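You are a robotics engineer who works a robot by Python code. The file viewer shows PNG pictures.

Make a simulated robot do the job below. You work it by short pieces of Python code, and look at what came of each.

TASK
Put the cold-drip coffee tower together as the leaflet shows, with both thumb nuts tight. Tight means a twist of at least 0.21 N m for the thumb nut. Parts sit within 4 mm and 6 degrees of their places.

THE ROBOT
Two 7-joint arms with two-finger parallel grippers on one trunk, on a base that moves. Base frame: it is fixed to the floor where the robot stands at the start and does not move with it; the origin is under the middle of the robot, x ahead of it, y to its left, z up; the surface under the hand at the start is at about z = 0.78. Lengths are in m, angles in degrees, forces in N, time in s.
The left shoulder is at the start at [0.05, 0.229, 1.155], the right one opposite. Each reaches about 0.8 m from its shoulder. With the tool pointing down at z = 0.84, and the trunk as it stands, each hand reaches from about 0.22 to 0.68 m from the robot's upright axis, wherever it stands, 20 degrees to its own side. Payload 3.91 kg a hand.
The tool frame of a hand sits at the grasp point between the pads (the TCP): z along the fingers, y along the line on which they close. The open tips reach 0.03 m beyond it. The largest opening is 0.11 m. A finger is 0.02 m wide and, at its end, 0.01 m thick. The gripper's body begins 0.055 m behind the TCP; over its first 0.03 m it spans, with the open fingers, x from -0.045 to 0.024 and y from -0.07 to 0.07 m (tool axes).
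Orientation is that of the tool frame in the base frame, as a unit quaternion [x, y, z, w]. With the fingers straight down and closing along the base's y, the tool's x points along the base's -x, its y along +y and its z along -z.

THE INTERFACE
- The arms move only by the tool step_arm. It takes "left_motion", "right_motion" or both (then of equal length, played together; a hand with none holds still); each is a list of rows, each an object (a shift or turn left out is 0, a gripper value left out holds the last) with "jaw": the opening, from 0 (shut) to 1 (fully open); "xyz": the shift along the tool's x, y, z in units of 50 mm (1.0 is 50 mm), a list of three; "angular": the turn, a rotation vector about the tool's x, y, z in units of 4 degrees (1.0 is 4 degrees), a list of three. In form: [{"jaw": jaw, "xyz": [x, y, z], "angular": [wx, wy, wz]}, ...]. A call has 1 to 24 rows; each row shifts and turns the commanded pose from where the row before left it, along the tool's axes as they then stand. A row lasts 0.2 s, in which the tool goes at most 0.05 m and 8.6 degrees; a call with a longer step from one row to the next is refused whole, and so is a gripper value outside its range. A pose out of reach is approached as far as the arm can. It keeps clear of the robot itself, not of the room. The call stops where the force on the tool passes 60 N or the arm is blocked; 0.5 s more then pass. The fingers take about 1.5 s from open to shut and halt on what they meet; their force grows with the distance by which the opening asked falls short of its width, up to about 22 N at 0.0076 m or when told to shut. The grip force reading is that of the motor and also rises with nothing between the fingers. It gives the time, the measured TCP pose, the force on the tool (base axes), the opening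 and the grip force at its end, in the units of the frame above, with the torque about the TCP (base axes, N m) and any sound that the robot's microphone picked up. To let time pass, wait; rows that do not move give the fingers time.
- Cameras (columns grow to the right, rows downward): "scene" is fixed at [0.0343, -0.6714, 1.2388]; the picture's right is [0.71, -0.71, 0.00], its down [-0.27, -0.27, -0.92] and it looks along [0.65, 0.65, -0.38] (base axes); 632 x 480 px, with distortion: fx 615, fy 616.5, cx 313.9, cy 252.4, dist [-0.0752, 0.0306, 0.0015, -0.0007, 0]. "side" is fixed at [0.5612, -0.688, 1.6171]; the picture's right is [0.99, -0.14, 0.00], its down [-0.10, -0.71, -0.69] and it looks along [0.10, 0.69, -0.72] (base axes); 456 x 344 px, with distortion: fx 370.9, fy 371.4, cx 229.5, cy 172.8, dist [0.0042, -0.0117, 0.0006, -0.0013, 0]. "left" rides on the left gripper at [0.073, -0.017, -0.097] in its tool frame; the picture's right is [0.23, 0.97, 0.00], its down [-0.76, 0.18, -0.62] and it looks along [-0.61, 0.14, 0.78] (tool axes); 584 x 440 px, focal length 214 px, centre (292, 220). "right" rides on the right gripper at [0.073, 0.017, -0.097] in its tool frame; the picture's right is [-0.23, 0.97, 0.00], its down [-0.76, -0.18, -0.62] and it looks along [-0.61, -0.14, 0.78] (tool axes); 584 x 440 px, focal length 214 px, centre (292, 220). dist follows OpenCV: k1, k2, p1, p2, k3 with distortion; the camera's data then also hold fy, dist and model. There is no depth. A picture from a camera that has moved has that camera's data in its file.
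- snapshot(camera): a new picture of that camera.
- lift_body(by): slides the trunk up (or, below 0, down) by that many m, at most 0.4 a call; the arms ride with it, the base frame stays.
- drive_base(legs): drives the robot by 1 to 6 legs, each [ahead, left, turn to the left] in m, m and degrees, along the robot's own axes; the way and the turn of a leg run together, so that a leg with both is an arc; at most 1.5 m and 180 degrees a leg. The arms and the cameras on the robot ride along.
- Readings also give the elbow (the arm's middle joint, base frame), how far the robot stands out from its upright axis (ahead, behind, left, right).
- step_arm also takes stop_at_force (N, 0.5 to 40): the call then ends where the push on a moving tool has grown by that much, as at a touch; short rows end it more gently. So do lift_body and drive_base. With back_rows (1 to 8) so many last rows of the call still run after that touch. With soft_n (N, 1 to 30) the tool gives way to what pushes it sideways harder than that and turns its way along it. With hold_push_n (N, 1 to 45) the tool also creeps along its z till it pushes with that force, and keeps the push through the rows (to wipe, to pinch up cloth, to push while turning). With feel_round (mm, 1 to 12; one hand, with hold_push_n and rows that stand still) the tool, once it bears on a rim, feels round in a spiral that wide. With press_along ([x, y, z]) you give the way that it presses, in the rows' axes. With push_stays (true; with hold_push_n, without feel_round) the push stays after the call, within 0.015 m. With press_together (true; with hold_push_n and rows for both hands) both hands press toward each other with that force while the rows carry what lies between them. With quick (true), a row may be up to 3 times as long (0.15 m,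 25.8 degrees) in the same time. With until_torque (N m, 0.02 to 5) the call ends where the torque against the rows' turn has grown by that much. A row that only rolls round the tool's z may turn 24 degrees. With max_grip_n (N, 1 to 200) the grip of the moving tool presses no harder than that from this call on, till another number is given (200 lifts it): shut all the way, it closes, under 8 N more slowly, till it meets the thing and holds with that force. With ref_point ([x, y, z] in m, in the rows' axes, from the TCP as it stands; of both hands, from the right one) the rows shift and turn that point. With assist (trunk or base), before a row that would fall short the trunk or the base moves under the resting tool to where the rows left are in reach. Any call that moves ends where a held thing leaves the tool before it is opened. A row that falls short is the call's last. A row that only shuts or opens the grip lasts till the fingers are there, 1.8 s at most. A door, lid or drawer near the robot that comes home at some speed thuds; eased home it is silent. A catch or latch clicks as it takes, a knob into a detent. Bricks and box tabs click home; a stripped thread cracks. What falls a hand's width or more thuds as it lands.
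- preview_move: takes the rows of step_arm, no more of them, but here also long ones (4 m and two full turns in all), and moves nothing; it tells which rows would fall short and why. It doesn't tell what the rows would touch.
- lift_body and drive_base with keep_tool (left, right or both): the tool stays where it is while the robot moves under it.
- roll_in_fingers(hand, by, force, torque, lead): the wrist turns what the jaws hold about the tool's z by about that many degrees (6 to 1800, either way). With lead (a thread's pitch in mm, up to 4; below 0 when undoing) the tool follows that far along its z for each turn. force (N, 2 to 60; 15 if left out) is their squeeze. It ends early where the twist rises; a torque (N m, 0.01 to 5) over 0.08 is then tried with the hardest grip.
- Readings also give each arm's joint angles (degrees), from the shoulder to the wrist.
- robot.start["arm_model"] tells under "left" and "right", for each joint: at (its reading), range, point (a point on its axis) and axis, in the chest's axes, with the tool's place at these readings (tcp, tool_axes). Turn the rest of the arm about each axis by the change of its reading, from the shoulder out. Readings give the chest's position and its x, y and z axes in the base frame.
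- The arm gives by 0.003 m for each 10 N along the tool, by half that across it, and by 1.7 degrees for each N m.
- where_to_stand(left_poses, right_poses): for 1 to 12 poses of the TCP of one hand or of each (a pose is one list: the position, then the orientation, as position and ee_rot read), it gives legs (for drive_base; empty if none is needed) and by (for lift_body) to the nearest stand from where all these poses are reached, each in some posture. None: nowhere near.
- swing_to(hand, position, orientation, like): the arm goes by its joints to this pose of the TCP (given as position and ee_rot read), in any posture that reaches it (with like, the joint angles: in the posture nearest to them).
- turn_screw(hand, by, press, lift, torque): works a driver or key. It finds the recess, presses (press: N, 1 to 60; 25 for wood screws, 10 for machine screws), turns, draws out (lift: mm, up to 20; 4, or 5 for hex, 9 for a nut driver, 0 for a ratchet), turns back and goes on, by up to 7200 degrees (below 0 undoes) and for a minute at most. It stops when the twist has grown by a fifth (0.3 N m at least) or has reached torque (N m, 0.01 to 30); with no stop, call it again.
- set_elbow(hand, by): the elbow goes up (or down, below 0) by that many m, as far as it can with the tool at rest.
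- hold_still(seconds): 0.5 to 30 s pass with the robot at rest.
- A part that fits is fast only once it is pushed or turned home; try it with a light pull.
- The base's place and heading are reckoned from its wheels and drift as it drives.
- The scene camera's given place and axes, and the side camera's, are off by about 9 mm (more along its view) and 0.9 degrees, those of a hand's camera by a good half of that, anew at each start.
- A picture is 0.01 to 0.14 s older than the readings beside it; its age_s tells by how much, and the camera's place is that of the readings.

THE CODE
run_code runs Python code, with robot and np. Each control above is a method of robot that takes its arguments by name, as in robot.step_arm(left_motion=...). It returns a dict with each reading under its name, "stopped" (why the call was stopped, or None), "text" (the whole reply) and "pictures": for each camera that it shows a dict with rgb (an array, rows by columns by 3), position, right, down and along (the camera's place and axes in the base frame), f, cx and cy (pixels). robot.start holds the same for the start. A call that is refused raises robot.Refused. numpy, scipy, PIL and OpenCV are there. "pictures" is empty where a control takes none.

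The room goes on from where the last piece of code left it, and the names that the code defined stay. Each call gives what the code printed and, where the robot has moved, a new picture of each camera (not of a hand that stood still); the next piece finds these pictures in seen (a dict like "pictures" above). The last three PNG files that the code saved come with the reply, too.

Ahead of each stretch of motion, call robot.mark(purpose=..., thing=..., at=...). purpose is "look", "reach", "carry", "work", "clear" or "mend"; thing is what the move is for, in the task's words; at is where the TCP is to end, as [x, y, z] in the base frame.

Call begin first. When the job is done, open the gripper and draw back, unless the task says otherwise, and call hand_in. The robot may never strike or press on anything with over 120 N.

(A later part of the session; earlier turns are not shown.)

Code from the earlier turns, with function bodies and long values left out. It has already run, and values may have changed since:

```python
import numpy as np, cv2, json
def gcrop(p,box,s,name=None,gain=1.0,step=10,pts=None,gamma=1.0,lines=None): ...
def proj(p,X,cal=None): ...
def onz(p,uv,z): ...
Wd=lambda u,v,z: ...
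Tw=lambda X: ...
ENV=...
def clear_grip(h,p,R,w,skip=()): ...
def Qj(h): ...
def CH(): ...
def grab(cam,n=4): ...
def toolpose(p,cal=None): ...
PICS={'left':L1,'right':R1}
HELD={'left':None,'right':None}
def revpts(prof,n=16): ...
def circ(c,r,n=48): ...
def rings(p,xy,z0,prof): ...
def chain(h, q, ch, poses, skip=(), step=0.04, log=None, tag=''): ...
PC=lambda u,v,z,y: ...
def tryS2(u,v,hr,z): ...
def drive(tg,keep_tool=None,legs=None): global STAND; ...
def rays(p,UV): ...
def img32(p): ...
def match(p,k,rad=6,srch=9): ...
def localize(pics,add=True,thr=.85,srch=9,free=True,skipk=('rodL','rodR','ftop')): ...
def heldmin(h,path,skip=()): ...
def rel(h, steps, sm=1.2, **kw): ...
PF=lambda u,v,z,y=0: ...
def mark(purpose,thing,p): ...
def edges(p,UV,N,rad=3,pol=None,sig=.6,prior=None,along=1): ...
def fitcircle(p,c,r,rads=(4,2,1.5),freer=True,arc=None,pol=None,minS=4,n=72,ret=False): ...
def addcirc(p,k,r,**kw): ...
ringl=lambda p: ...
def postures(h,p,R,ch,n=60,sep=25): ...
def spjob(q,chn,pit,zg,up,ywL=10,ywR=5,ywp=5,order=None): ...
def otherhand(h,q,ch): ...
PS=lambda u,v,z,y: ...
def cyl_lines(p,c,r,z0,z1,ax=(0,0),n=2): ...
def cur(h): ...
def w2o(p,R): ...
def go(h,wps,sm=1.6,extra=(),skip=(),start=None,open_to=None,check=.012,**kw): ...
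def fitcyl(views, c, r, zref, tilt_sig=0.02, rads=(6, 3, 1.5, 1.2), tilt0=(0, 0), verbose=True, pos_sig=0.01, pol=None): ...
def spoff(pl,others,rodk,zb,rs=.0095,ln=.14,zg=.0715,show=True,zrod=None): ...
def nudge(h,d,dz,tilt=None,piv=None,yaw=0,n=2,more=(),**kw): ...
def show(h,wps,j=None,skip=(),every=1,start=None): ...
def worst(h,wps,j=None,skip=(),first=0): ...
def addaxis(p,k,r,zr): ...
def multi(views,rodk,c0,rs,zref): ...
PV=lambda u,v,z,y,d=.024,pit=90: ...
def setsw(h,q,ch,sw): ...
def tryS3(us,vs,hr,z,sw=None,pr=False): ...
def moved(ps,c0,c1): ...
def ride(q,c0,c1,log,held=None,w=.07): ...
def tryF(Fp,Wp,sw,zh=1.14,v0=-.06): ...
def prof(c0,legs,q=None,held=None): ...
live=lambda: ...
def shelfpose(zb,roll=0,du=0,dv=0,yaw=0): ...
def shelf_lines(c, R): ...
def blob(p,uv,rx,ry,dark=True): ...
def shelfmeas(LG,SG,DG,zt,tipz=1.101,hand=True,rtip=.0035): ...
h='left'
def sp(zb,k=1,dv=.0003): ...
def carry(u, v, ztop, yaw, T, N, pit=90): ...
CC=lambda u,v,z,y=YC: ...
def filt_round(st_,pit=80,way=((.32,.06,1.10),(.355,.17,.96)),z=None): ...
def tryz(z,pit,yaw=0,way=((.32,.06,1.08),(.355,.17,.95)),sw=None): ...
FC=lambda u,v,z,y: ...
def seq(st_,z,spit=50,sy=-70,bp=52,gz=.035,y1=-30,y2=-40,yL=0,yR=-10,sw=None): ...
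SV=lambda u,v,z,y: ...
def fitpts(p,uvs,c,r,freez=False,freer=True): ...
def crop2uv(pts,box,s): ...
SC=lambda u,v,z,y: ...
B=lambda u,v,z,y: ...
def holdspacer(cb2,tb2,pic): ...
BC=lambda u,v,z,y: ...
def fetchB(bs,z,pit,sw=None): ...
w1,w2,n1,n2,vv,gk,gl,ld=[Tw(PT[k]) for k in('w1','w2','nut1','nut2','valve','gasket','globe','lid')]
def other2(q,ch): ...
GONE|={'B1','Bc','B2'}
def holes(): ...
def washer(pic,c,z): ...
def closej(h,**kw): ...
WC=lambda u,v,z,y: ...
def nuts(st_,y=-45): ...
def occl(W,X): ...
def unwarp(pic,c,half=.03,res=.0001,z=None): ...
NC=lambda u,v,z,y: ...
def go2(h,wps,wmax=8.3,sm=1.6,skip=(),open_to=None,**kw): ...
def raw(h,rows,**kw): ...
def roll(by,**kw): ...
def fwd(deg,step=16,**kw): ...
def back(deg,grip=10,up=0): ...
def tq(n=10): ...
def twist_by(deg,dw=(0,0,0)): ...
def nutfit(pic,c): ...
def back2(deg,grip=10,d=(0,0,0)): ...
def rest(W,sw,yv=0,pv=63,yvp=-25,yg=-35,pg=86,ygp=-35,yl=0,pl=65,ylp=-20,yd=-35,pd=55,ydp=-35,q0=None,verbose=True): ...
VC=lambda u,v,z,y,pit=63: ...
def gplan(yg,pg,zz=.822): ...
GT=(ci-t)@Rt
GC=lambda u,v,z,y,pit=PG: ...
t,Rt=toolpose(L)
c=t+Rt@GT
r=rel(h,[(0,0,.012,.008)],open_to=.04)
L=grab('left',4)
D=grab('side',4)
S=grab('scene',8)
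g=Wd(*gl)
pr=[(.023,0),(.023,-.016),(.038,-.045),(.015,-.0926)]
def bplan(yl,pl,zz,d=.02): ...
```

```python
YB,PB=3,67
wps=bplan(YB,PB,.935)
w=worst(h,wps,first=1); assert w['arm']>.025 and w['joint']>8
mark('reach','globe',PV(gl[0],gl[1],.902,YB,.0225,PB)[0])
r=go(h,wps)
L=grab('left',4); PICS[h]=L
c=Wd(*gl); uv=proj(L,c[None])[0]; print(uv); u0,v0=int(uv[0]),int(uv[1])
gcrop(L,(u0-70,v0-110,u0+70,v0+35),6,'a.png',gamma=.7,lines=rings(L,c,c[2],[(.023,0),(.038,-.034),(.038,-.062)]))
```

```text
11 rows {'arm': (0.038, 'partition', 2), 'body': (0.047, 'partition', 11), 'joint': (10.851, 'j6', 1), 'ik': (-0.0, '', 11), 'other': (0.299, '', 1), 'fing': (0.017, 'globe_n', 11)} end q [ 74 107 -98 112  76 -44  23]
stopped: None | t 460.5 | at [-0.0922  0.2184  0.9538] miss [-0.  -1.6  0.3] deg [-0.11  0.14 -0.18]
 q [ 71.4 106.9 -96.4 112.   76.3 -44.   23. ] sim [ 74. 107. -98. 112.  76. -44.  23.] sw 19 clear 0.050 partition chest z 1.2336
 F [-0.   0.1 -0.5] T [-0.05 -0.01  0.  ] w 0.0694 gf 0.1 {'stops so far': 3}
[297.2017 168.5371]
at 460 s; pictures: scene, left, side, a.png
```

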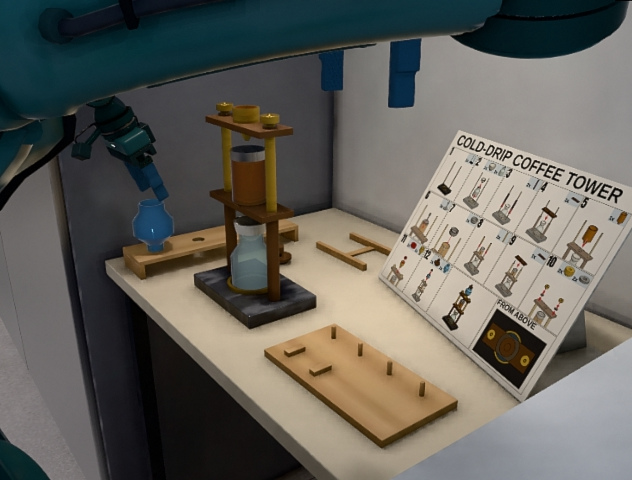

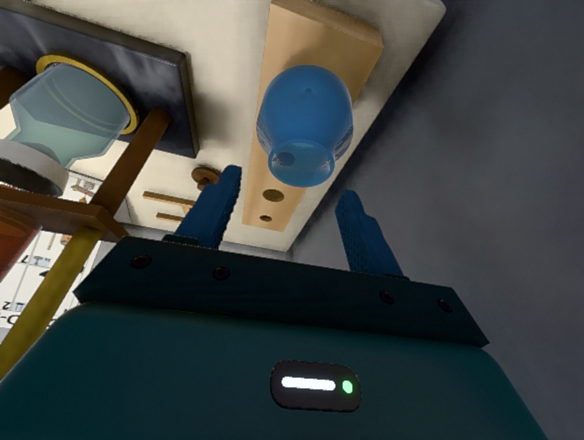

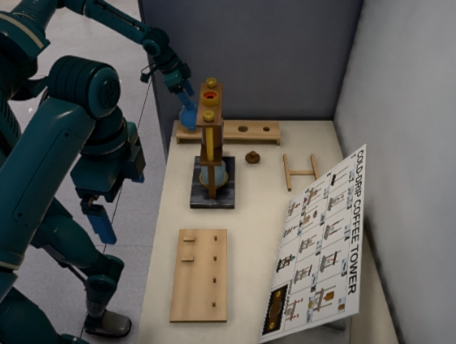

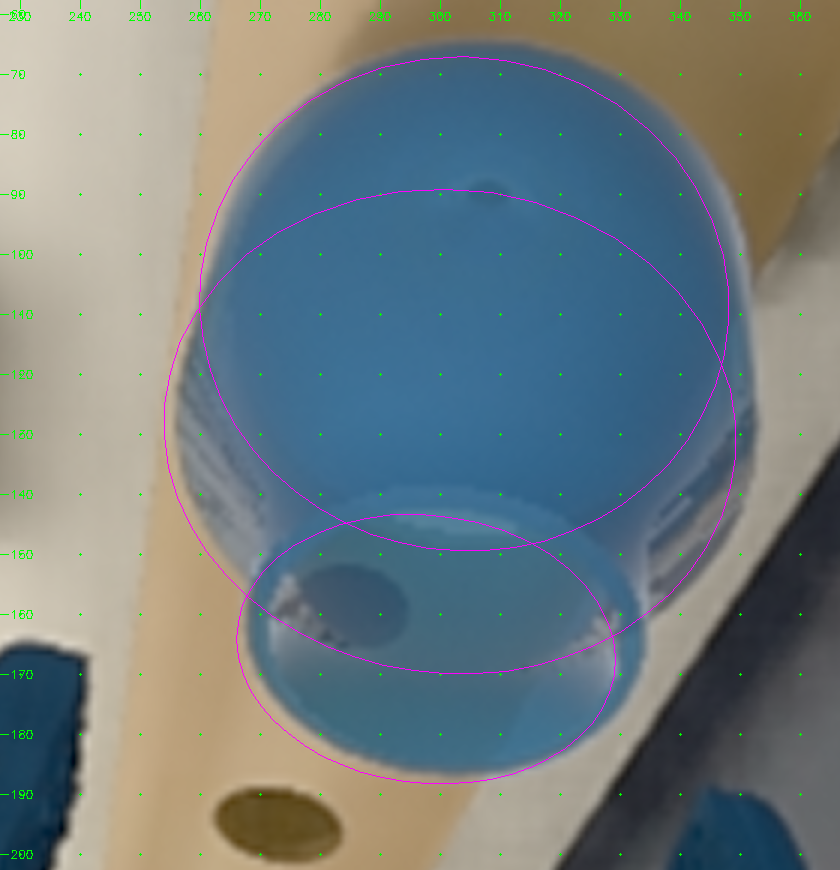

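```python
c0=onz(L,(300.5,165),.9086)
co,ro=fitcircle(L,c0,.0238,rads=(2.5,1.5,1.2),minS=1.5)
t,Rt=toolpose(L); off=cur(h)[0]-t; print(Tw(t),off)
gcrop(L,(u0-50,v0-45,u0+50,v0+30),8,'a.png',gamma=.7,lines=[proj(L,circ(co,ro))])
R=PV(0,0,0,YB,0,PB)[1]; pg=np.r_[co[:2],.9015]-R[:,2]*.023+off*.4
wps=[(pg+[0,0,.012],R,.064,.014),(pg,R,.062,.007)]
worst(h,wps,skip=('globe_n',))
r=go(h,wps,sm=1.3,stop_at_force=3)
L=grab('left',4); PICS[h]=L; S=grab('scene',4)
co2,ro=fitcircle(L,co,ro,rads=(2.5,1.5,1.2),minS=1.5)
t,Rt=toolpose(L); print('in tool',(np.r_[co2[:2],.9015]-t)@Rt)
gcrop(L,(225,90,365,240),6,'b.png',gamma=.7,lines=[proj(L,circ(co2,ro))])
gcrop(S,(120,170,190,260),10,'c.png',gamma=.7)
```

```text
circle [-0.0878  0.2218  0.9086] moved mm [0.9 0.1] r 0.0238 inl 72/72
[-0.0922  0.2185  0.9537] [ 0.0002  0.0009 -0.0002]
5 rows {'arm': (0.048, 'partition', 5), 'body': (0.045, 'partition', 3), 'fing': (0.009, 'globe', 5), 'joint': (32.174, 'j4', 1), 'ik': (-0.0, '', 5), 'other': (0.344, '', 5)} end q [  70  105 -101  110   73  -38   26]
stopped: None | t 462.6 | at [-0.0968  0.2221  0.9228] miss [-0.   0.4  0.2] deg [-0.12  0.13 -0.21]
 q [  72.2  105.1 -103.   109.9   73.   -38.6   24.7] sim [  70.  105. -101.  110.   73.  -38.   26.] sw 23 clear 0.047 partition chest z 1.2339
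 F [0.  0.4 0.3] T [ 0.01  0.01 -0.01] w 0.0622 gf 0.0 {'stops so far': 3}
  circle [-0.0857  0.2225  0.9086] moved mm [2.1 0.7] r 0.0241 inl 65/72
in tool [-0.0014 -0.0002  0.024 ]
at 463 s; pictures: scene, left, side, a.png, b.png, c.png
```

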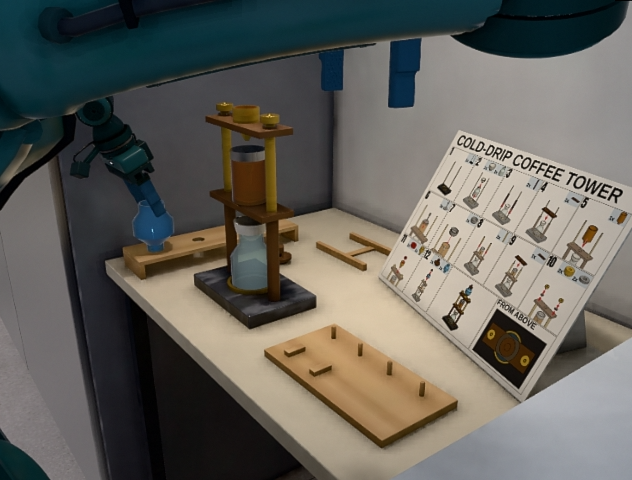

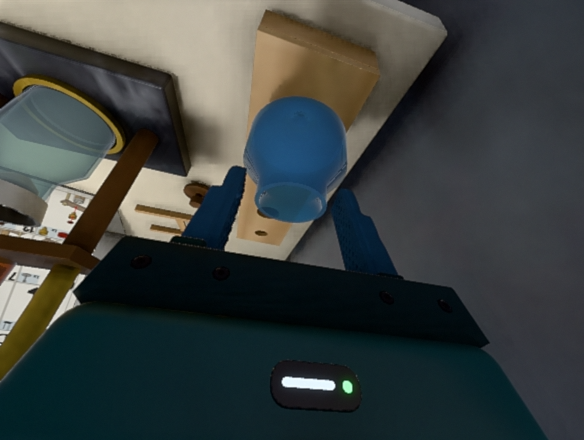

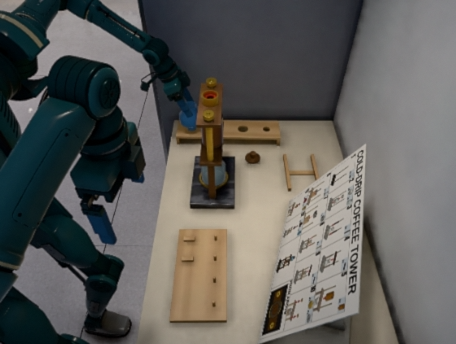

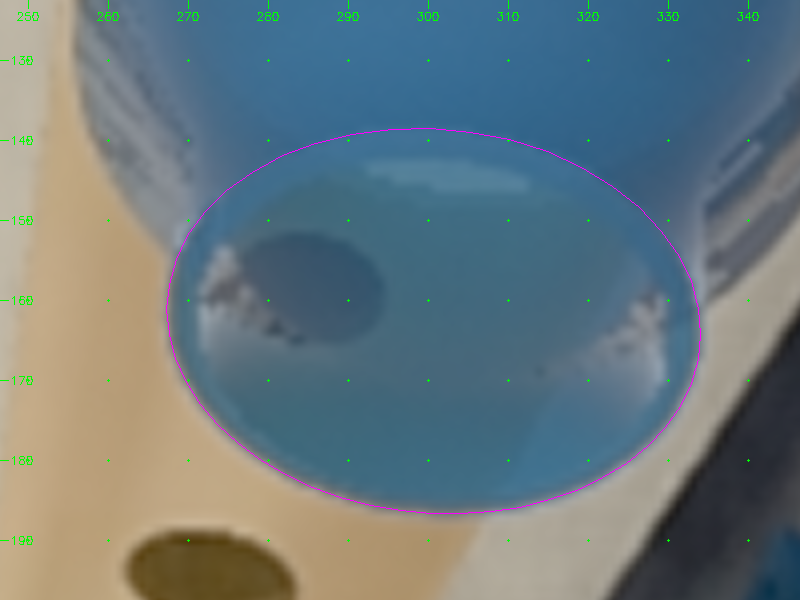

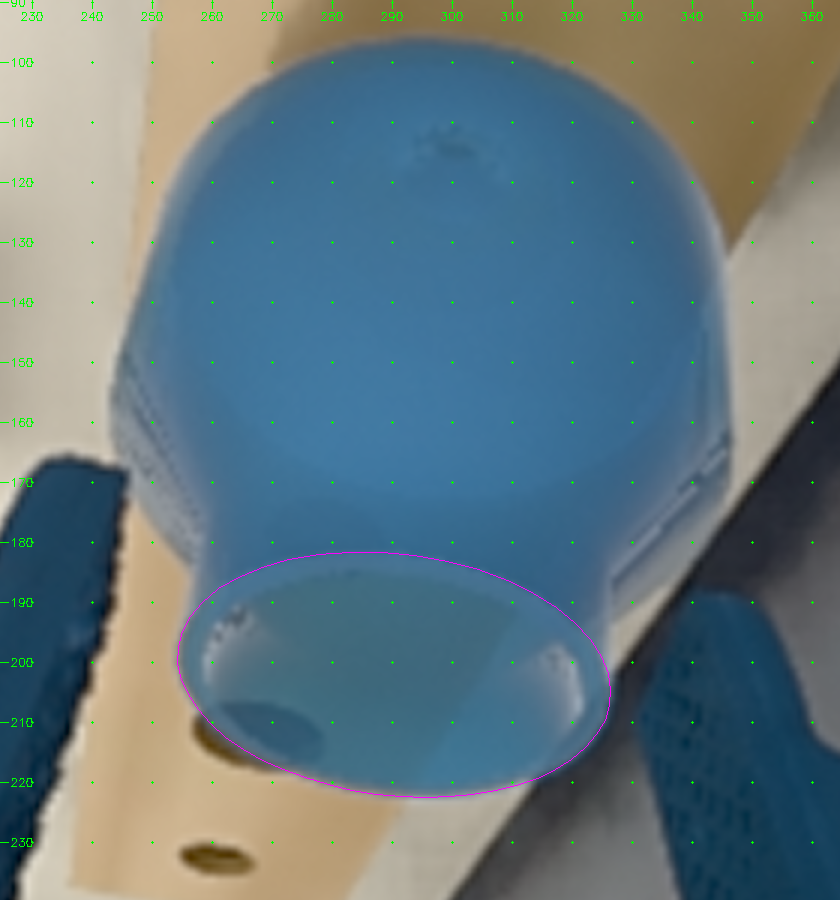

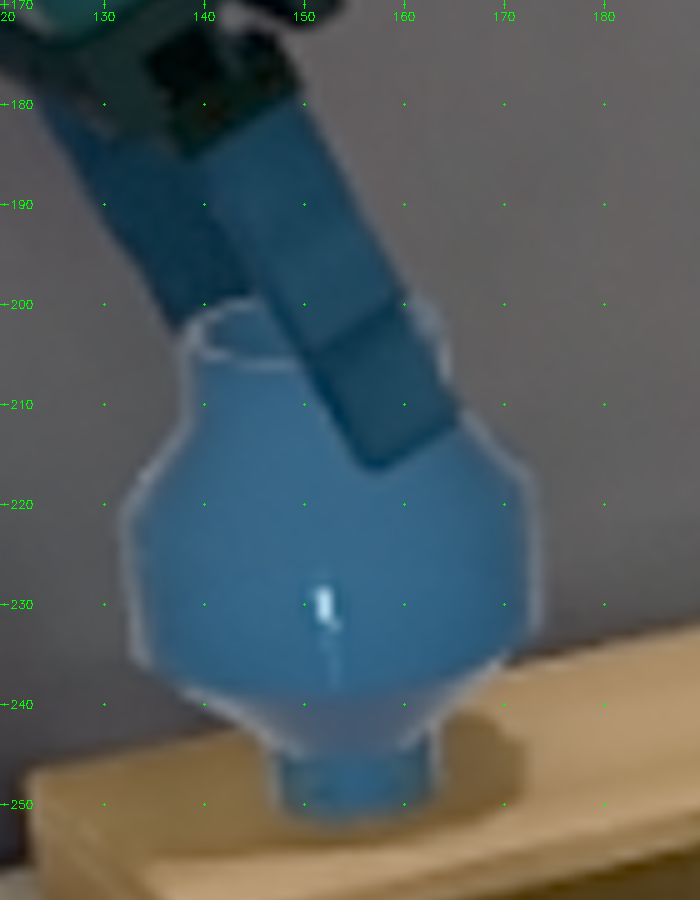

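```python
Lb=L
r=closej(h,max_grip_n=16)
L=grab('left',4); PICS[h]=L; S=grab('scene',4)
t,Rt=toolpose(L)
for z in(.9086,.911,.913):
    cc,rr2=fitcircle(L,onz(L,proj(Lb,co2[None])[0],z),.0235,rads=(2.5,1.5,1.2),minS=1.5); print((cc-t)@Rt)
gcrop(L,(225,90,365,240),6,'b.png',gamma=.7)
tips=np.array([t+Rt@[x,-.0335,z] for x,z in((-.01,0),(-.01,.03),(.01,.03),(.01,0))])
gcrop(S,(120,170,190,260),10,'c.png',gamma=.7,lines=[proj(S,tips)])
```

```text
stopped: None | t 463.8 | at [-0.0969  0.2216  0.9229]
 q [  72.2  105.3 -102.9  110.1   72.7  -38.6   24.9] sim None sw 23 clear 0.048 partition chest z 1.234
 F [-1.6 -0.1  3.4] T [ 0.02 -0.04  0.  ] w 0.0477 gf 13.2 {'left_mean force': [-0.43, 0.36, 1.7], 'right_mean force': [0.14, 0.06, 0.12], 'stops so far': 3}
  circle [-0.0866  0.2212  0.9086] moved mm [-0.8 -0.2] r 0.0239 inl 63/72
[-0.0036 -0.0003  0.0174]
  circle [-0.0902  0.2205  0.911 ] moved mm [-0.8 -0.2] r 0.0232 inl 63/72
[-0.0012 -0.0008  0.0137]
  circle [-0.0932  0.22    0.913 ] moved mm [-0.7 -0.2] r 0.0226 inl 63/72
[ 0.0008 -0.0012  0.0107]
at 464 s; pictures: scene, left, side, b.png, c.png
```

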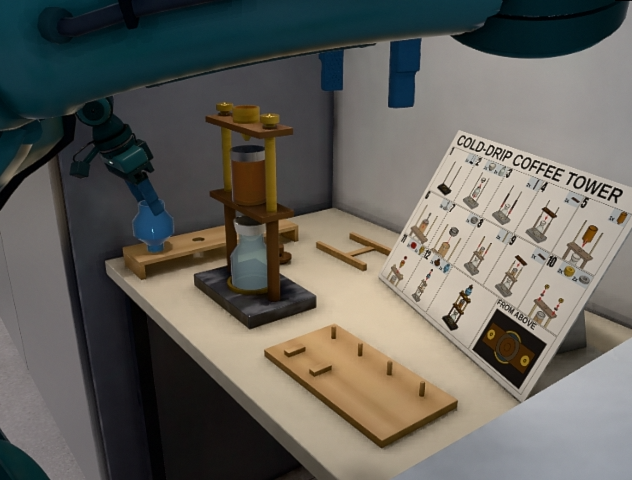

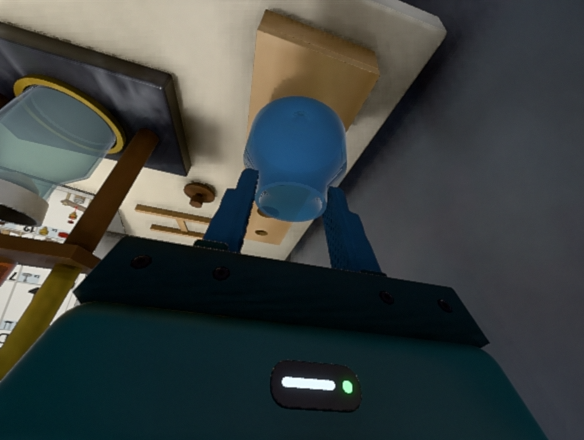

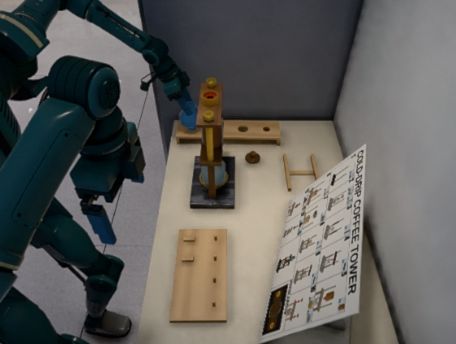

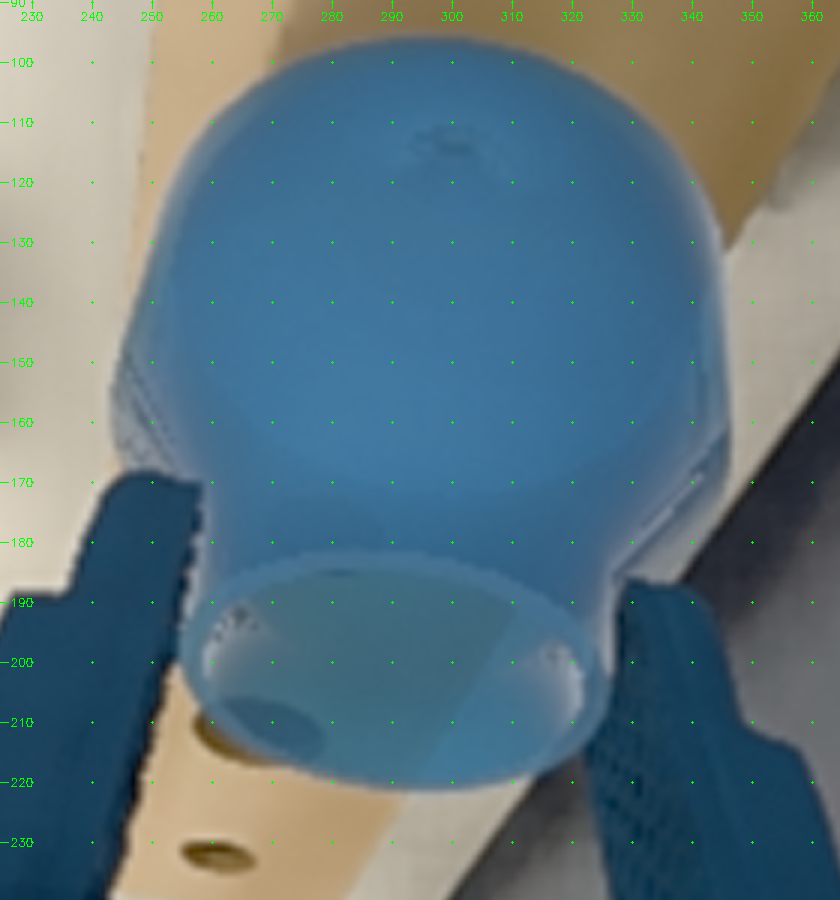

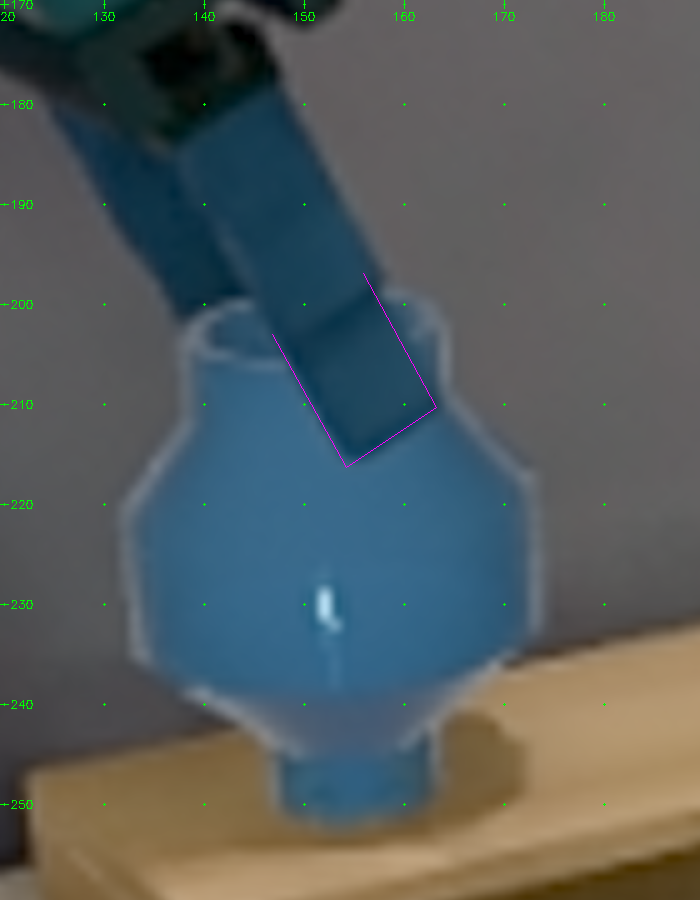

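```python
cc,rr2=fitcircle(L,co2,.024,rads=(2.5,1.5,1.2),minS=1.5)
BT=(cc-t)@Rt; BN=Rt.T@[0,0,1.]; print(BT,BN)
GP=[(.024,0),(.024,-.017),(.039,-.034),(.039,-.062),(.016,-.082),(.016,-.093),(.008,-.093),(.008,-.108)]
HELD[h]=(revpts(GP)+cc-t)@Rt
ENV.pop('globe'); ENV.pop('globe_n'); GONE.add('globe')
BC=lambda u,v,z,y,pit=PB: carry(u,v,z,y,BT,BN,pit)
p,R=cur(h)
wps=[(p+[0,0,.012],R,None,.008),(p+[0,0,.04],R,None,.02),(*BC(-.085,.19,1.08,-2),None,.04),(*BC(-.07,.11,1.215,-10),None,.04),(*BC(-.015,.015,1.235,-19),None,.035),(*BC(0,-.0003,1.222,-20),None,.012)]
worst(h,wps,first=3); path,q=show(h,wps,every=2)
```

```text
circle [-0.0866  0.2212  0.9086] moved mm [-0.9 -1.3] r 0.0239 inl 63/72
[-0.0036 -0.0003  0.0174] [-0.3908 -0.0001 -0.9205]
18 rows {'arm': (0.037, 'partition', 14), 'body': (0.045, 'partition', 1), 'joint': (10.736, 'j6', 15), 'ik': (-0.0, '', 18), 'other': (0.3, '', 18), 'fing': (0.066, 'partition', 4), 'held': (0.011, 'valve2', 18)} end q [  91   69  -56  109   91 -102   28]
 1 [-0.097  0.222  0.925] [  72  105 -103  110   73  -39   25] sw  22 el [-0.43  0.27  1.25] arm 0.049 partition body 0.045 partition fing 0.064 partition held -0.013 rack  
 3 [-0.097  0.222  0.946] [  73  107 -100  112   75  -43   23] sw  19 el [-0.44  0.27  1.25] arm 0.048 partition body 0.045 partition fing 0.064 partition held 0.008 rack  
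 5 [-0.096  0.212  1.004] [ 76 111 -91 116  81 -53  19] sw  11 el [-0.46  0.26  1.26] arm 0.056 partition body 0.055 partition fing 0.073 partition held 0.066 rack  
 7 [-0.095  0.194  1.077] [ 80 112 -80 119  87 -67  16] sw   2 el [-0.46  0.26  1.25] arm 0.067 partition body 0.071 partition fing 0.088 shelfB held 0.092 shelfB  
 9 [-0.09   0.162  1.144] [ 84 107 -68 120  93 -81  18] sw  -6 el [-0.44  0.27  1.25] arm 0.077 partition body 0.100 partition fing 0.070 shelfB held 0.051 shelfB  
11 [-0.082  0.124  1.209] [ 88  97 -58 118  96 -95  22] sw -17 el [-0.39  0.27  1.25] arm 0.076 partition body 0.135 partition fing 0.100 nutL held 0.045 shelfB  
13 [-0.057  0.074  1.238] [  90   84  -54  115   95 -102   26] sw -22 el [-0.32  0.25  1.25] arm 0.042 partition body 0.180 partition fing 0.112 nutL held 0.029 nutL  
15 [-0.026  0.023  1.247] [  92   73  -55  111   93 -104   28] sw -23 el [-0.26  0.23  1.25] arm 0.039 partition body 0.191 nutL fing 0.113 valve2 held 0.022 valve2  
17 [-0.012  0.006  1.238] [  91   70  -56  109   91 -103   28] sw -22 el [-0.25  0.22  1.25] arm 0.042 partition body 0.179 nutL fing 0.104 valve2 held 0.013 valve2  
18 [-0.009  0.003  1.237] [  91   69  -56  109   91 -102   28] sw -22 el [-0.25  0.22  1.25] arm 0.043 partition body 0.177 nutL fing 0.102 valve2 held 0.011 valve2
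at 464 s; pictures: none, as the robot has not moved
```

```python
wps=[(p+[0,0,.012],R,None,.008),(p+[0,0,.048],R,None,.02),(*BC(-.085,.19,1.08,-2),None,.04),(*BC(-.07,.11,1.22,-10),None,.04),(*BC(-.015,.015,1.238,-19),None,.035),(*BC(0,-.0003,1.229,-20),None,.012)]
w=worst(h,wps,first=3); assert w['joint']>7
mark('carry','globe',BC(0,0,1.187,-20)[0])
r=go(h,wps)
L=grab('left',4); PICS[h]=L; S=grab('scene',6); D=grab('side',6)
t,Rt=toolpose(L); c=t+Rt@BT; print(Tw(c),Tw(t),Tw(cur(h)[0]))
gcrop(L,(225,60,365,240),5,'a.png',gamma=.7,lines=rings(L,c,c[2],[(.024,0),(.039,-.062)]))
gcrop(S,(210,55,285,130),12,'b.png',gamma=.6)
gcrop(D,(180,35,240,118),11,'c.png',gamma=.6)
```

```text
18 rows {'arm': (0.037, 'partition', 14), 'body': (0.045, 'partition', 1), 'joint': (10.093, 'j6', 15), 'ik': (-0.0, '', 18), 'other': (0.301, '', 18), 'fing': (0.065, 'partition', 4), 'held': (0.018, 'valve2', 18)} end q [  91   68  -56  108   91 -104   28]
stopped: None | t 467.6 | at [-0.0088  0.0034  1.2427] miss [ 0.6 -0.  -0.9] deg [-0.28 -0.03  0.11]
 q [  90.8   68.7  -54.9  108.4   90.7 -103.4   27.8] sim [  91.   68.  -56.  108.   91. -104.   28.] sw -23 clear 0.043 partition chest z 1.2343
 F [ 0.5 -0.1 -1.3] T [-0.    0.03 -0.03] w 0.0477 gf 12.5 {'stops so far': 3}
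[ 0.0011 -0.0009  1.2284] [-0.0083  0.0029  1.243 ] [-0.0092  0.0034  1.2432]
at 468 s; pictures: scene, left, side, a.png, b.png, c.png
```

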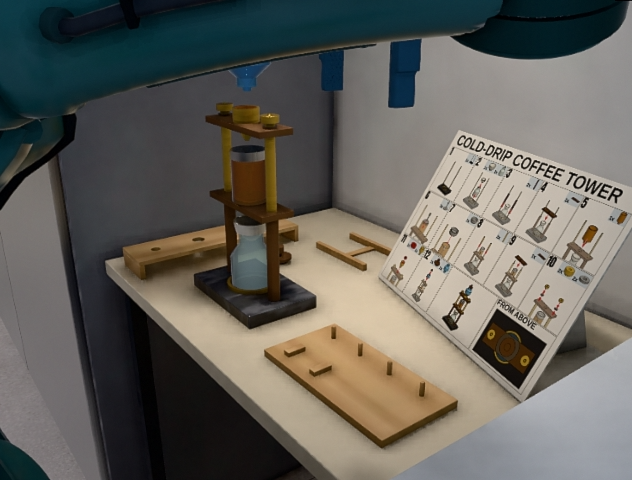

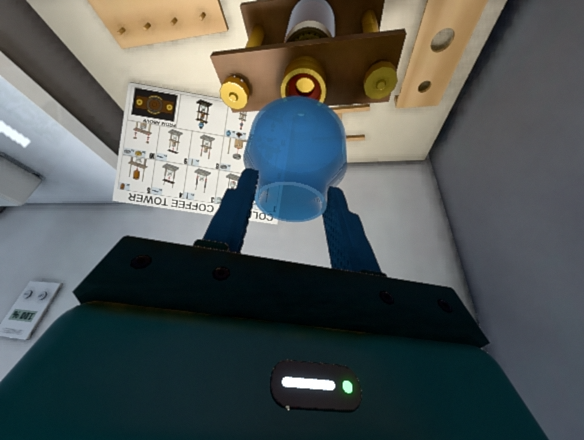

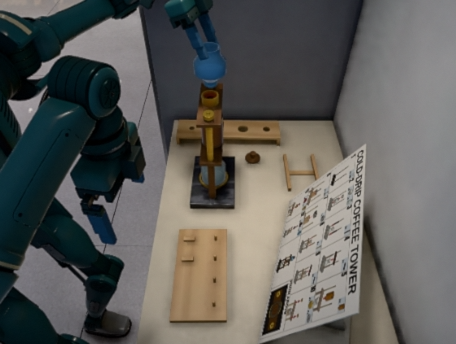

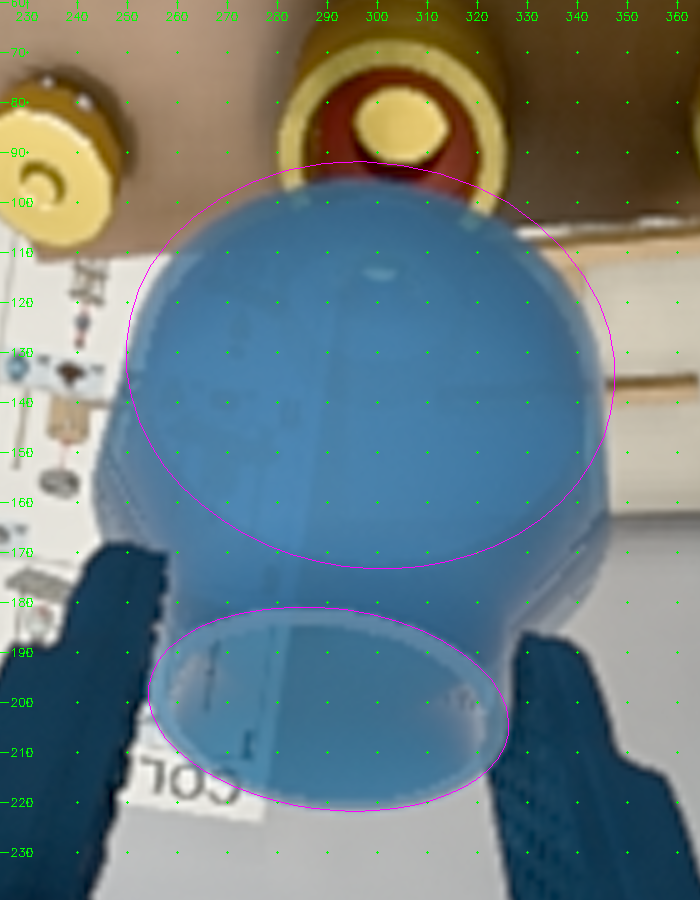

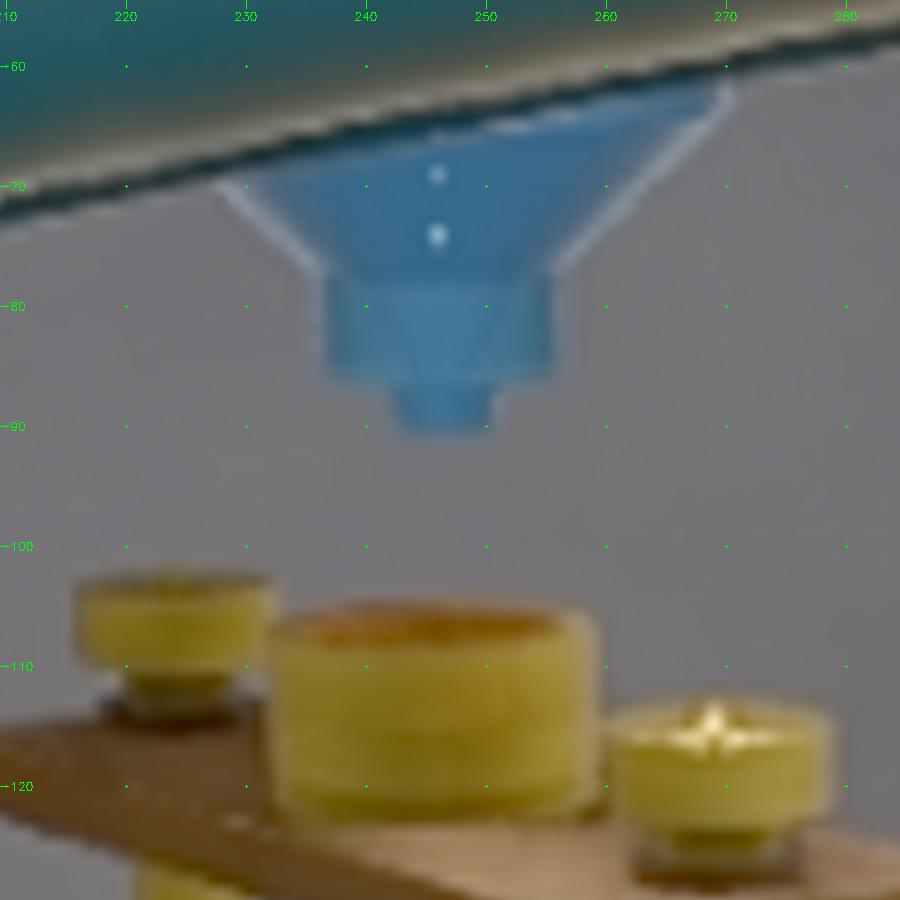

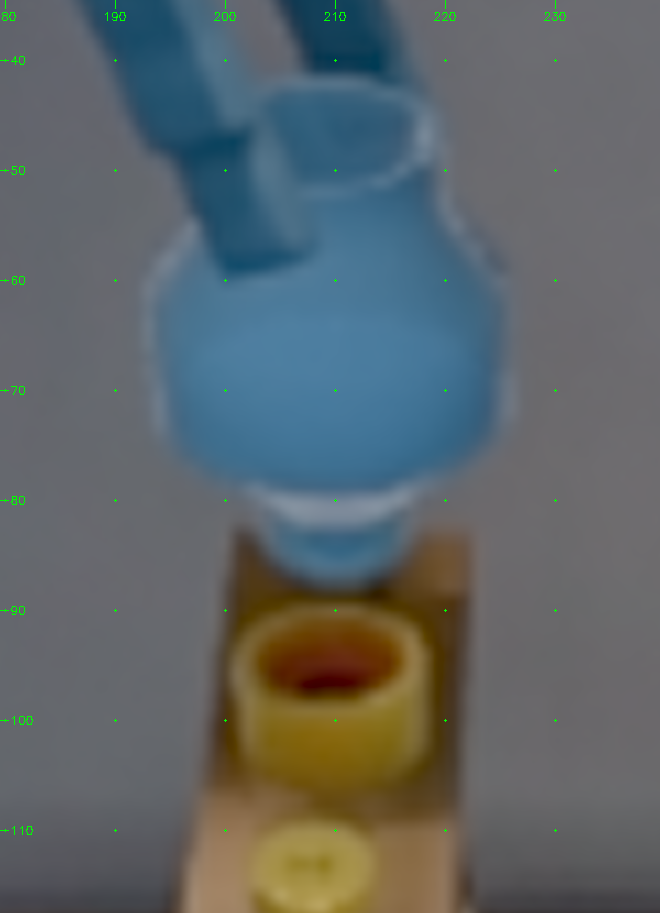

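```python
r=nudge(h,[-.0017,.0015],-.014,n=2,more=[(-.012,.005),(-.020,.0025)],stop_at_force=3.5)
L=grab('left',4); PICS[h]=L; S=grab('scene',6); D=grab('side',6)
t,Rt=toolpose(L); c=t+Rt@BT; print(Tw(c),Tw(t),Tw(cur(h)[0]))
gcrop(L,(225,60,365,240),5,'a.png',gamma=.7,lines=rings(L,c,c[2],[(.024,0),(.039,-.062)]))
gcrop(S,(210,55,285,130),12,'b.png',gamma=.6)
gcrop(D,(180,35,240,118),11,'c.png',gamma=.6)
```

```text
stopped: stopped in row 13 (left hand): the force on the tool changed by as much as was asked; the commanded pose now lies on the row's line, as far along as the tool got | t 470.9 | at [-0.0109  0.0056  1.2023] miss [0.  0.7 5. ] deg [-0.15 -0.02  0.07]
 q [ 84.9  72.7 -56.1 112.9  89.  -97.   28. ] sim [ 85.  73. -57. 113.  89. -96.  28.] sw -19 clear 0.038 partition chest z 1.2343
 F [-0.7 -0.4 -0.1] T [ 0.03 -0.02 -0.02] w 0.0477 gf 12.6 {'stops so far': 3, 'stopped in row 13 (left hand)': "the force on the tool changed by as much as was asked; the commanded pose now lies on the row's line, as far along as the tool got"}
[-0.0008  0.0018  1.1882] [-0.0103  0.0056  1.2027] [-0.0109  0.0056  1.2023]
at 471 s; pictures: scene, left, side, a.png, b.png, c.png
```

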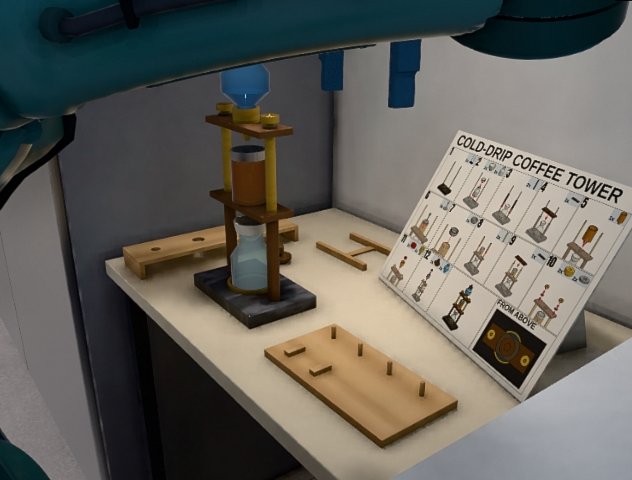

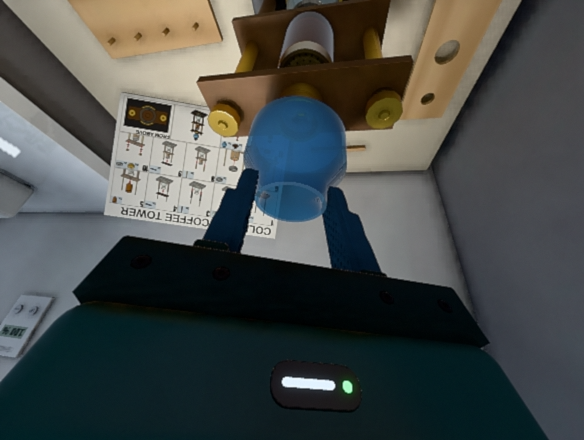

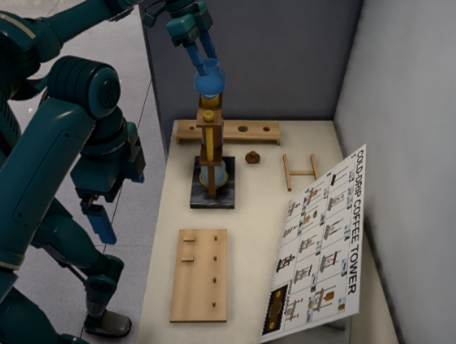

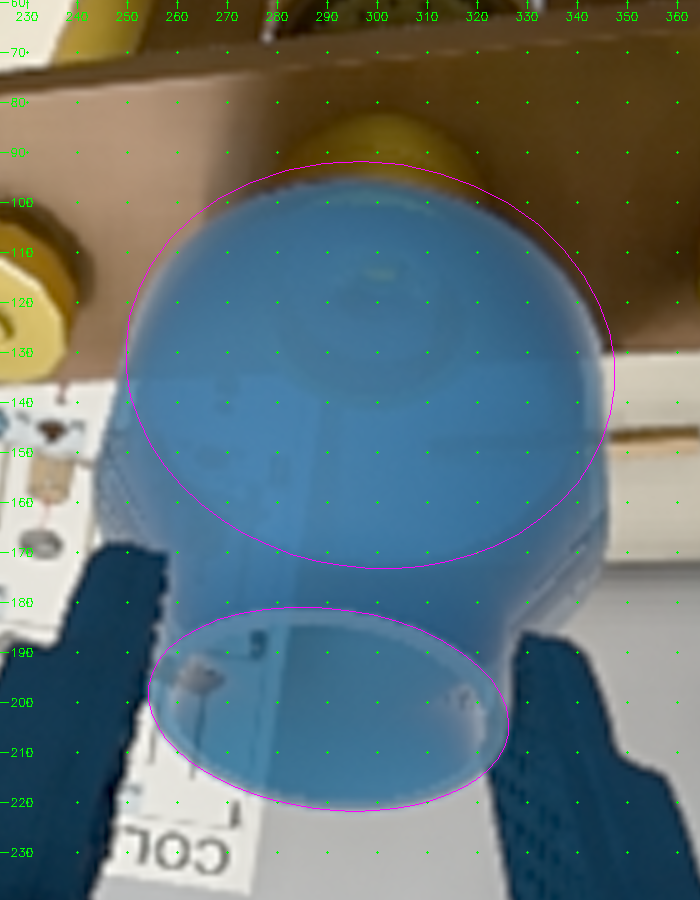

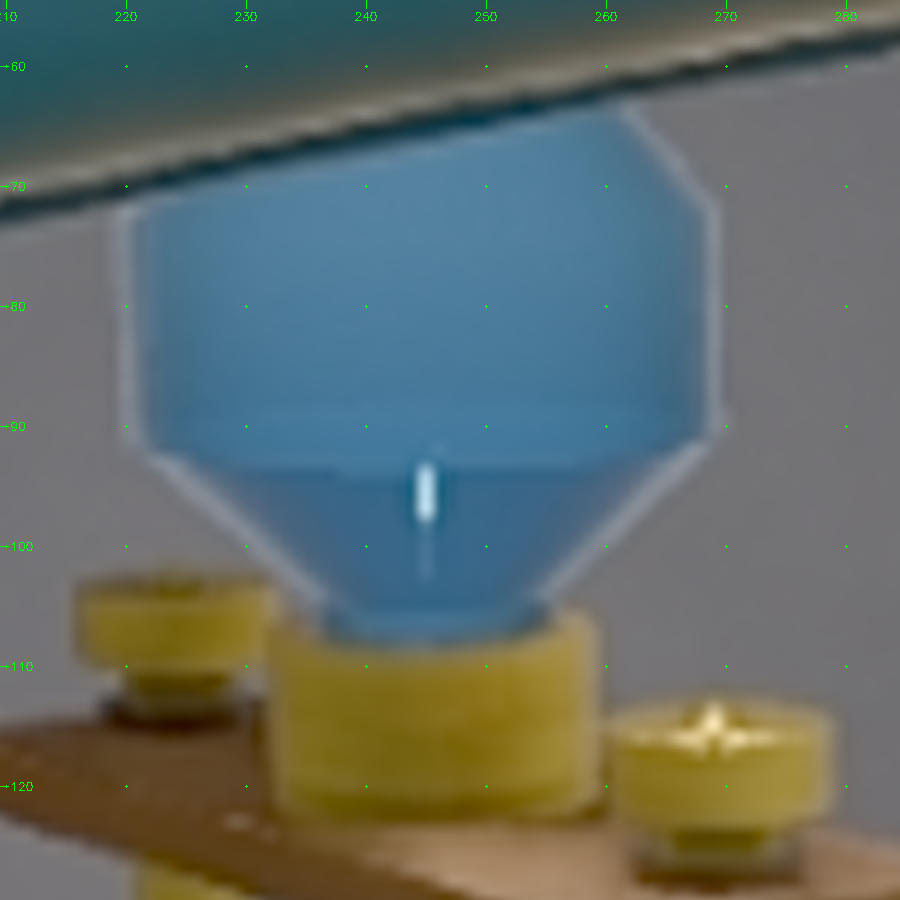

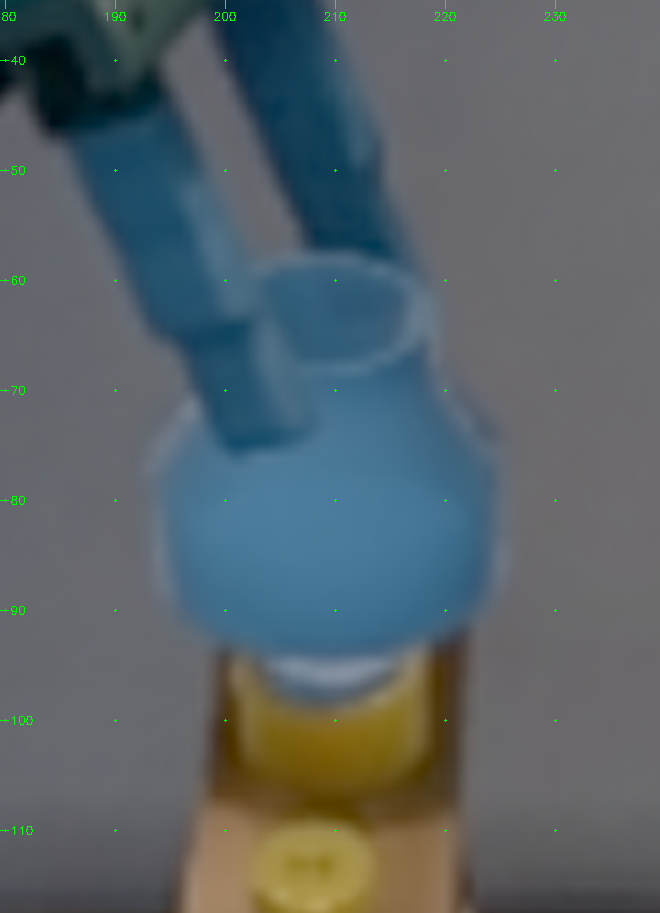

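```python
GLOBE=c.copy()
ENV['gl2']=('c',0,0,.039,1.103,1.162); ENV['gl2n']=('c',0,0,.025,1.16,1.189)
hs=HELD[h]; HELD[h]=None
p,R=cur(h); ch=CH()
ldc=(.1215,.105)
for yd in(-70,-60,-50,-40,-25):
    for pd in(55,62,70,78):
        q=Qj(h); log=[]
        poses=[(p+[0,0,.035],R),PV(.07,.13,1.21,yd*.7,.024,pd),PV(.115,.15,1.05,yd,.024,pd),PV(.118,.12,.89,yd,.024,pd),PV(*ldc,.806,yd,.024,pd)]
        q,c_,m_,e_=chain(h,q,ch,poses,log=log)
        gb=[clear_grip(h,*x,.04)[0] for x in poses[2:]]
        q2,c2_,m2_,e2_=chain(h,q,ch,poses[1:-1][::-1]+[PV(0,0,1.235,max(yd,-35),.024,pd)],log=log)
        print(yd,pd,log,min(gb),np.round(q).astype(int),np.round(q2).astype(int))
HELD[h]=hs
```

```text
-70 55 ['[2 part|5 j4|E2|sw175]', '[-13 part|2 j6|E206|sw167]'] (0.0297, 'partition') [  58   36  -56    7  110  -73 -107] [ 112   41  -92    4  125 -113  -55]
-70 62 ['[22 part|12 j6|sw-12]', '[22 part|14 j6|sw-25]'] (0.037, 'partition') [ 56  41 -58  22 103 -69 -95] [ 89  72 -52 107  96 -98  11]
-70 70 ['[16 shel|7 j6|sw-10]', '[27 shel|7 j6|sw-26]'] (0.0385, 'shelfA') [ 56  42 -61  30  95 -68 -85] [  92   66  -54  102   95 -108   11]
-70 78 ['[0 shel|1 j6|sw-9]', '[9 shel|0 j6|sw-25]'] (0.0386, 'shelfA') [ 58  42 -65  33  87 -69 -77] [  96   61  -58   96   95 -115   11]
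-60 55 ['[11 part|12 j6|sw-7]', '[11 part|25 j6|sw-23]'] (0.0372, 'rack') [ 49  48 -58  34 114 -61 -87] [ 87  77 -51 111  97 -89  10]
-60 62 ['[29 part|12 j6|sw-7]', '[29 part|16 j6|sw-25]'] (0.0369, 'shelfA') [ 51  48 -60  37 104 -61 -78] [ 89  72 -52 107  96 -98  11]
-60 70 ['[25 shel|8 j6|sw-7]', '[34 shel|7 j6|sw-26]'] (0.0361, 'shelfA') [ 54  47 -62  39  95 -63 -70] [  92   66  -54  102   95 -108   11]
-60 78 ['[3 shel|2 j6|sw-7]', '[13 shel|0 j6|sw-25]'] (0.0367, 'shelfA') [ 57  44 -66  39  87 -66 -64] [  96   61  -58   96   95 -115   11]
-50 55 ['[23 part|12 j6|sw-1]', '[23 part|26 j6|sw-23]'] (0.0326, 'shelfA') [ 46  54 -61  47 114 -50 -72] [ 87  77 -51 111  97 -89  10]
-50 62 ['[36 part|12 j6|sw-3]', '[36 part|16 j6|sw-25]'] (0.0324, 'shelfA') [ 49  52 -62  47 103 -53 -63] [ 89  72 -52 107  96 -98  11]
-50 70 ['[30 shel|10 j6|sw-5]', '[34 shel|7 j6|sw-26]'] (0.0325, 'shelfA') [ 52  50 -64  46  93 -58 -55] [  92   66  -54  102   95 -108   11]
-50 78 ['[6 shel|2 j6|sw-6]', '[14 shel|0 j6|sw-25]'] (0.0331, 'shelfA') [ 56  46 -66  43  85 -64 -51] [  97   61  -59   96   96 -115   11]
-40 55 ['[35 part|12 j6|sw2]', '[35 part|26 j6|sw-23]'] (0.0246, 'shelfA') [ 45  58 -65  56 110 -40 -56] [ 87  77 -51 111  97 -89  10]
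-40 62 ['[35 shel|12 j6|sw0]', '[35 shel|16 j6|sw-25]'] (0.0248, 'shelfA') [ 48  56 -65  55  99 -46 -47] [ 89  72 -52 107  96 -98  11]
-40 70 ['[24 shel|10 j6|sw-2]', '[24 shel|7 j6|sw-26]'] (0.0248, 'shelfA') [ 51  52 -66  52  90 -54 -40] [  92   66  -54  102   95 -108   11]
-40 78 ['[8 shel|3 j6|sw-5]', '[13 shel|0 j6|sw-24]'] (0.027, 'shelfA') [ 55  48 -67  47  84 -62 -37] [  97   61  -59   96   96 -115   11]
-25 55 ['[19 shel|12 j6|sw8]', '[23 shel|24 j6|sw-22]'] (0.0098, 'shelfA') [ 46  61 -72  66  94 -29 -23] [ 88  76 -52 115  91 -91  22]
-25 62 ['[14 shel|12 j6|sw3]', '[14 shel|15 j6|sw-24]'] (0.0109, 'shelfA') [ 48  59 -70  63  88 -39 -19] [  90   71  -53  110   92 -100   22]
-25 70 ['[4 shel|11 j6|sw0]', '[4 shel|6 j6|sw-25]'] (0.0198, 'shelfA') [ 51  55 -69  58  83 -50 -17] [  93   65  -54  103   93 -109   22]
-25 78 ['[5 shel|3 j6|sw-3]', '[8 shel|0 j6|sw-24]'] (0.0297, 'shelfA') [ 55  49 -69  51  80 -60 -18] [  97   61  -60   97   94 -115   22]
at 471 s; pictures: none, as the robot has not moved
```

```python
YD,PD=-48,61
wps=[(p+[0,0,.03],R,None,.018),(*PV(.025,.055,1.222,-26,.024,64),.06,.035),(*PV(.095,.15,1.17,-40,.024,PD),.05,.045),(*PV(.118,.15,1.03,YD,.024,PD),.045,.048),(*PV(.118,.118,.89,YD,.024,PD),.042,.045),(*PV(*ldc,.845,YD,.024,PD),.04,.025)]
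worst(h,wps,j=.066,first=2); path,q=show(h,wps,j=.066,every=1)
```

```text
16 rows {'arm': (0.037, 'partition', 5), 'body': (0.023, 'shelfA', 16), 'joint': (14.291, 'j6', 3), 'ik': (-0.0, '', 16), 'other': (0.299, '', 1), 'fing': (0.015, 'gl2n', 3)} end q [ 50  58 -63  56 102 -53 -55]
 1 [-0.011  0.006  1.208] [ 86  72 -56 112  89 -98  28] sw -19 el [-0.26  0.23  1.24] arm 0.038 partition body 0.067 gl2n fing 0.006 gl2n   
 2 [-0.01   0.007  1.223] [  88   71  -55  111   90 -100   28] sw -21 el [-0.25  0.22  1.24] arm 0.040 partition body 0.082 gl2n fing 0.007 gl2n   
 3 [-0.003  0.023  1.235] [  89   72  -54  107   91 -101   22] sw -23 el [-0.26  0.22  1.24] arm 0.039 partition body 0.092 gl2n fing 0.015 gl2n   
 4 [0.013 0.053 1.24 ] [ 88  73 -54 102  91 -99  11] sw -24 el [-0.27  0.23  1.24] arm 0.038 partition body 0.095 gl2n fing 0.019 gl2n   
 5 [0.034 0.086 1.23 ] [ 86  75 -54  94  92 -95  -1] sw -24 el [-0.27  0.23  1.24] arm 0.037 partition body 0.090 gl2n fing 0.030 gl2n   
 6 [0.058 0.119 1.212] [ 84  74 -54  85  93 -92 -14] sw -23 el [-0.27  0.23  1.23] arm 0.037 partition body 0.094 gl2n fing 0.059 gl2   
 7 [0.08  0.148 1.19 ] [ 82  73 -55  75  94 -90 -27] sw -23 el [-0.26  0.23  1.23] arm 0.038 partition body 0.089 partition fing 0.086 nutL   
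 8 [0.093 0.158 1.151] [ 77  72 -56  71  96 -86 -35] sw -20 el [-0.26  0.23  1.22] arm 0.038 partition body 0.078 partition fing 0.073 shelfB   
 9 [0.101 0.158 1.104] [ 72  71 -57  69  98 -80 -41] sw -16 el [-0.26  0.22  1.21] arm 0.039 partition body 0.075 partition fing 0.067 shelfB   
10 [0.108 0.157 1.057] [ 67  70 -59  66 100 -75 -46] sw -12 el [-0.25  0.22  1.2 ] arm 0.041 partition body 0.058 shelfB fing 0.069 shelfB   
11 [0.11  0.15  1.012] [ 63  68 -60  65 101 -70 -49] sw  -8 el [-0.25  0.22  1.18] arm 0.045 partition body 0.044 shelfB fing 0.065 shelfB   
12 [0.11  0.14  0.969] [ 58  67 -61  65 101 -64 -50] sw  -5 el [-0.25  0.21  1.17] arm 0.049 partition body 0.040 shelfB fing 0.061 shelfA   
13 [0.11  0.13  0.926] [ 54  64 -62  63 102 -59 -51] sw  -3 el [-0.25  0.2   1.15] arm 0.056 shelfB body 0.037 shelfA fing 0.052 shelfA   
14 [0.111 0.122 0.895] [ 52  61 -63  60 102 -56 -53] sw  -2 el [-0.24  0.2   1.14] arm 0.047 shelfB body 0.027 shelfA fing 0.048 shelfA   
15 [0.113 0.116 0.873] [ 51  59 -63  58 102 -54 -55] sw  -2 el [-0.24  0.19  1.13] arm 0.045 shelfB body 0.024 shelfA fing 0.030 lid_k   
16 [0.114 0.114 0.866] [ 50  58 -63  56 102 -53 -55] sw  -2 el [-0.23  0.18  1.13] arm 0.046 shelfB body 0.023 shelfA fing 0.023 lid_k
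at 471 s; pictures: none, as the robot has not moved
```

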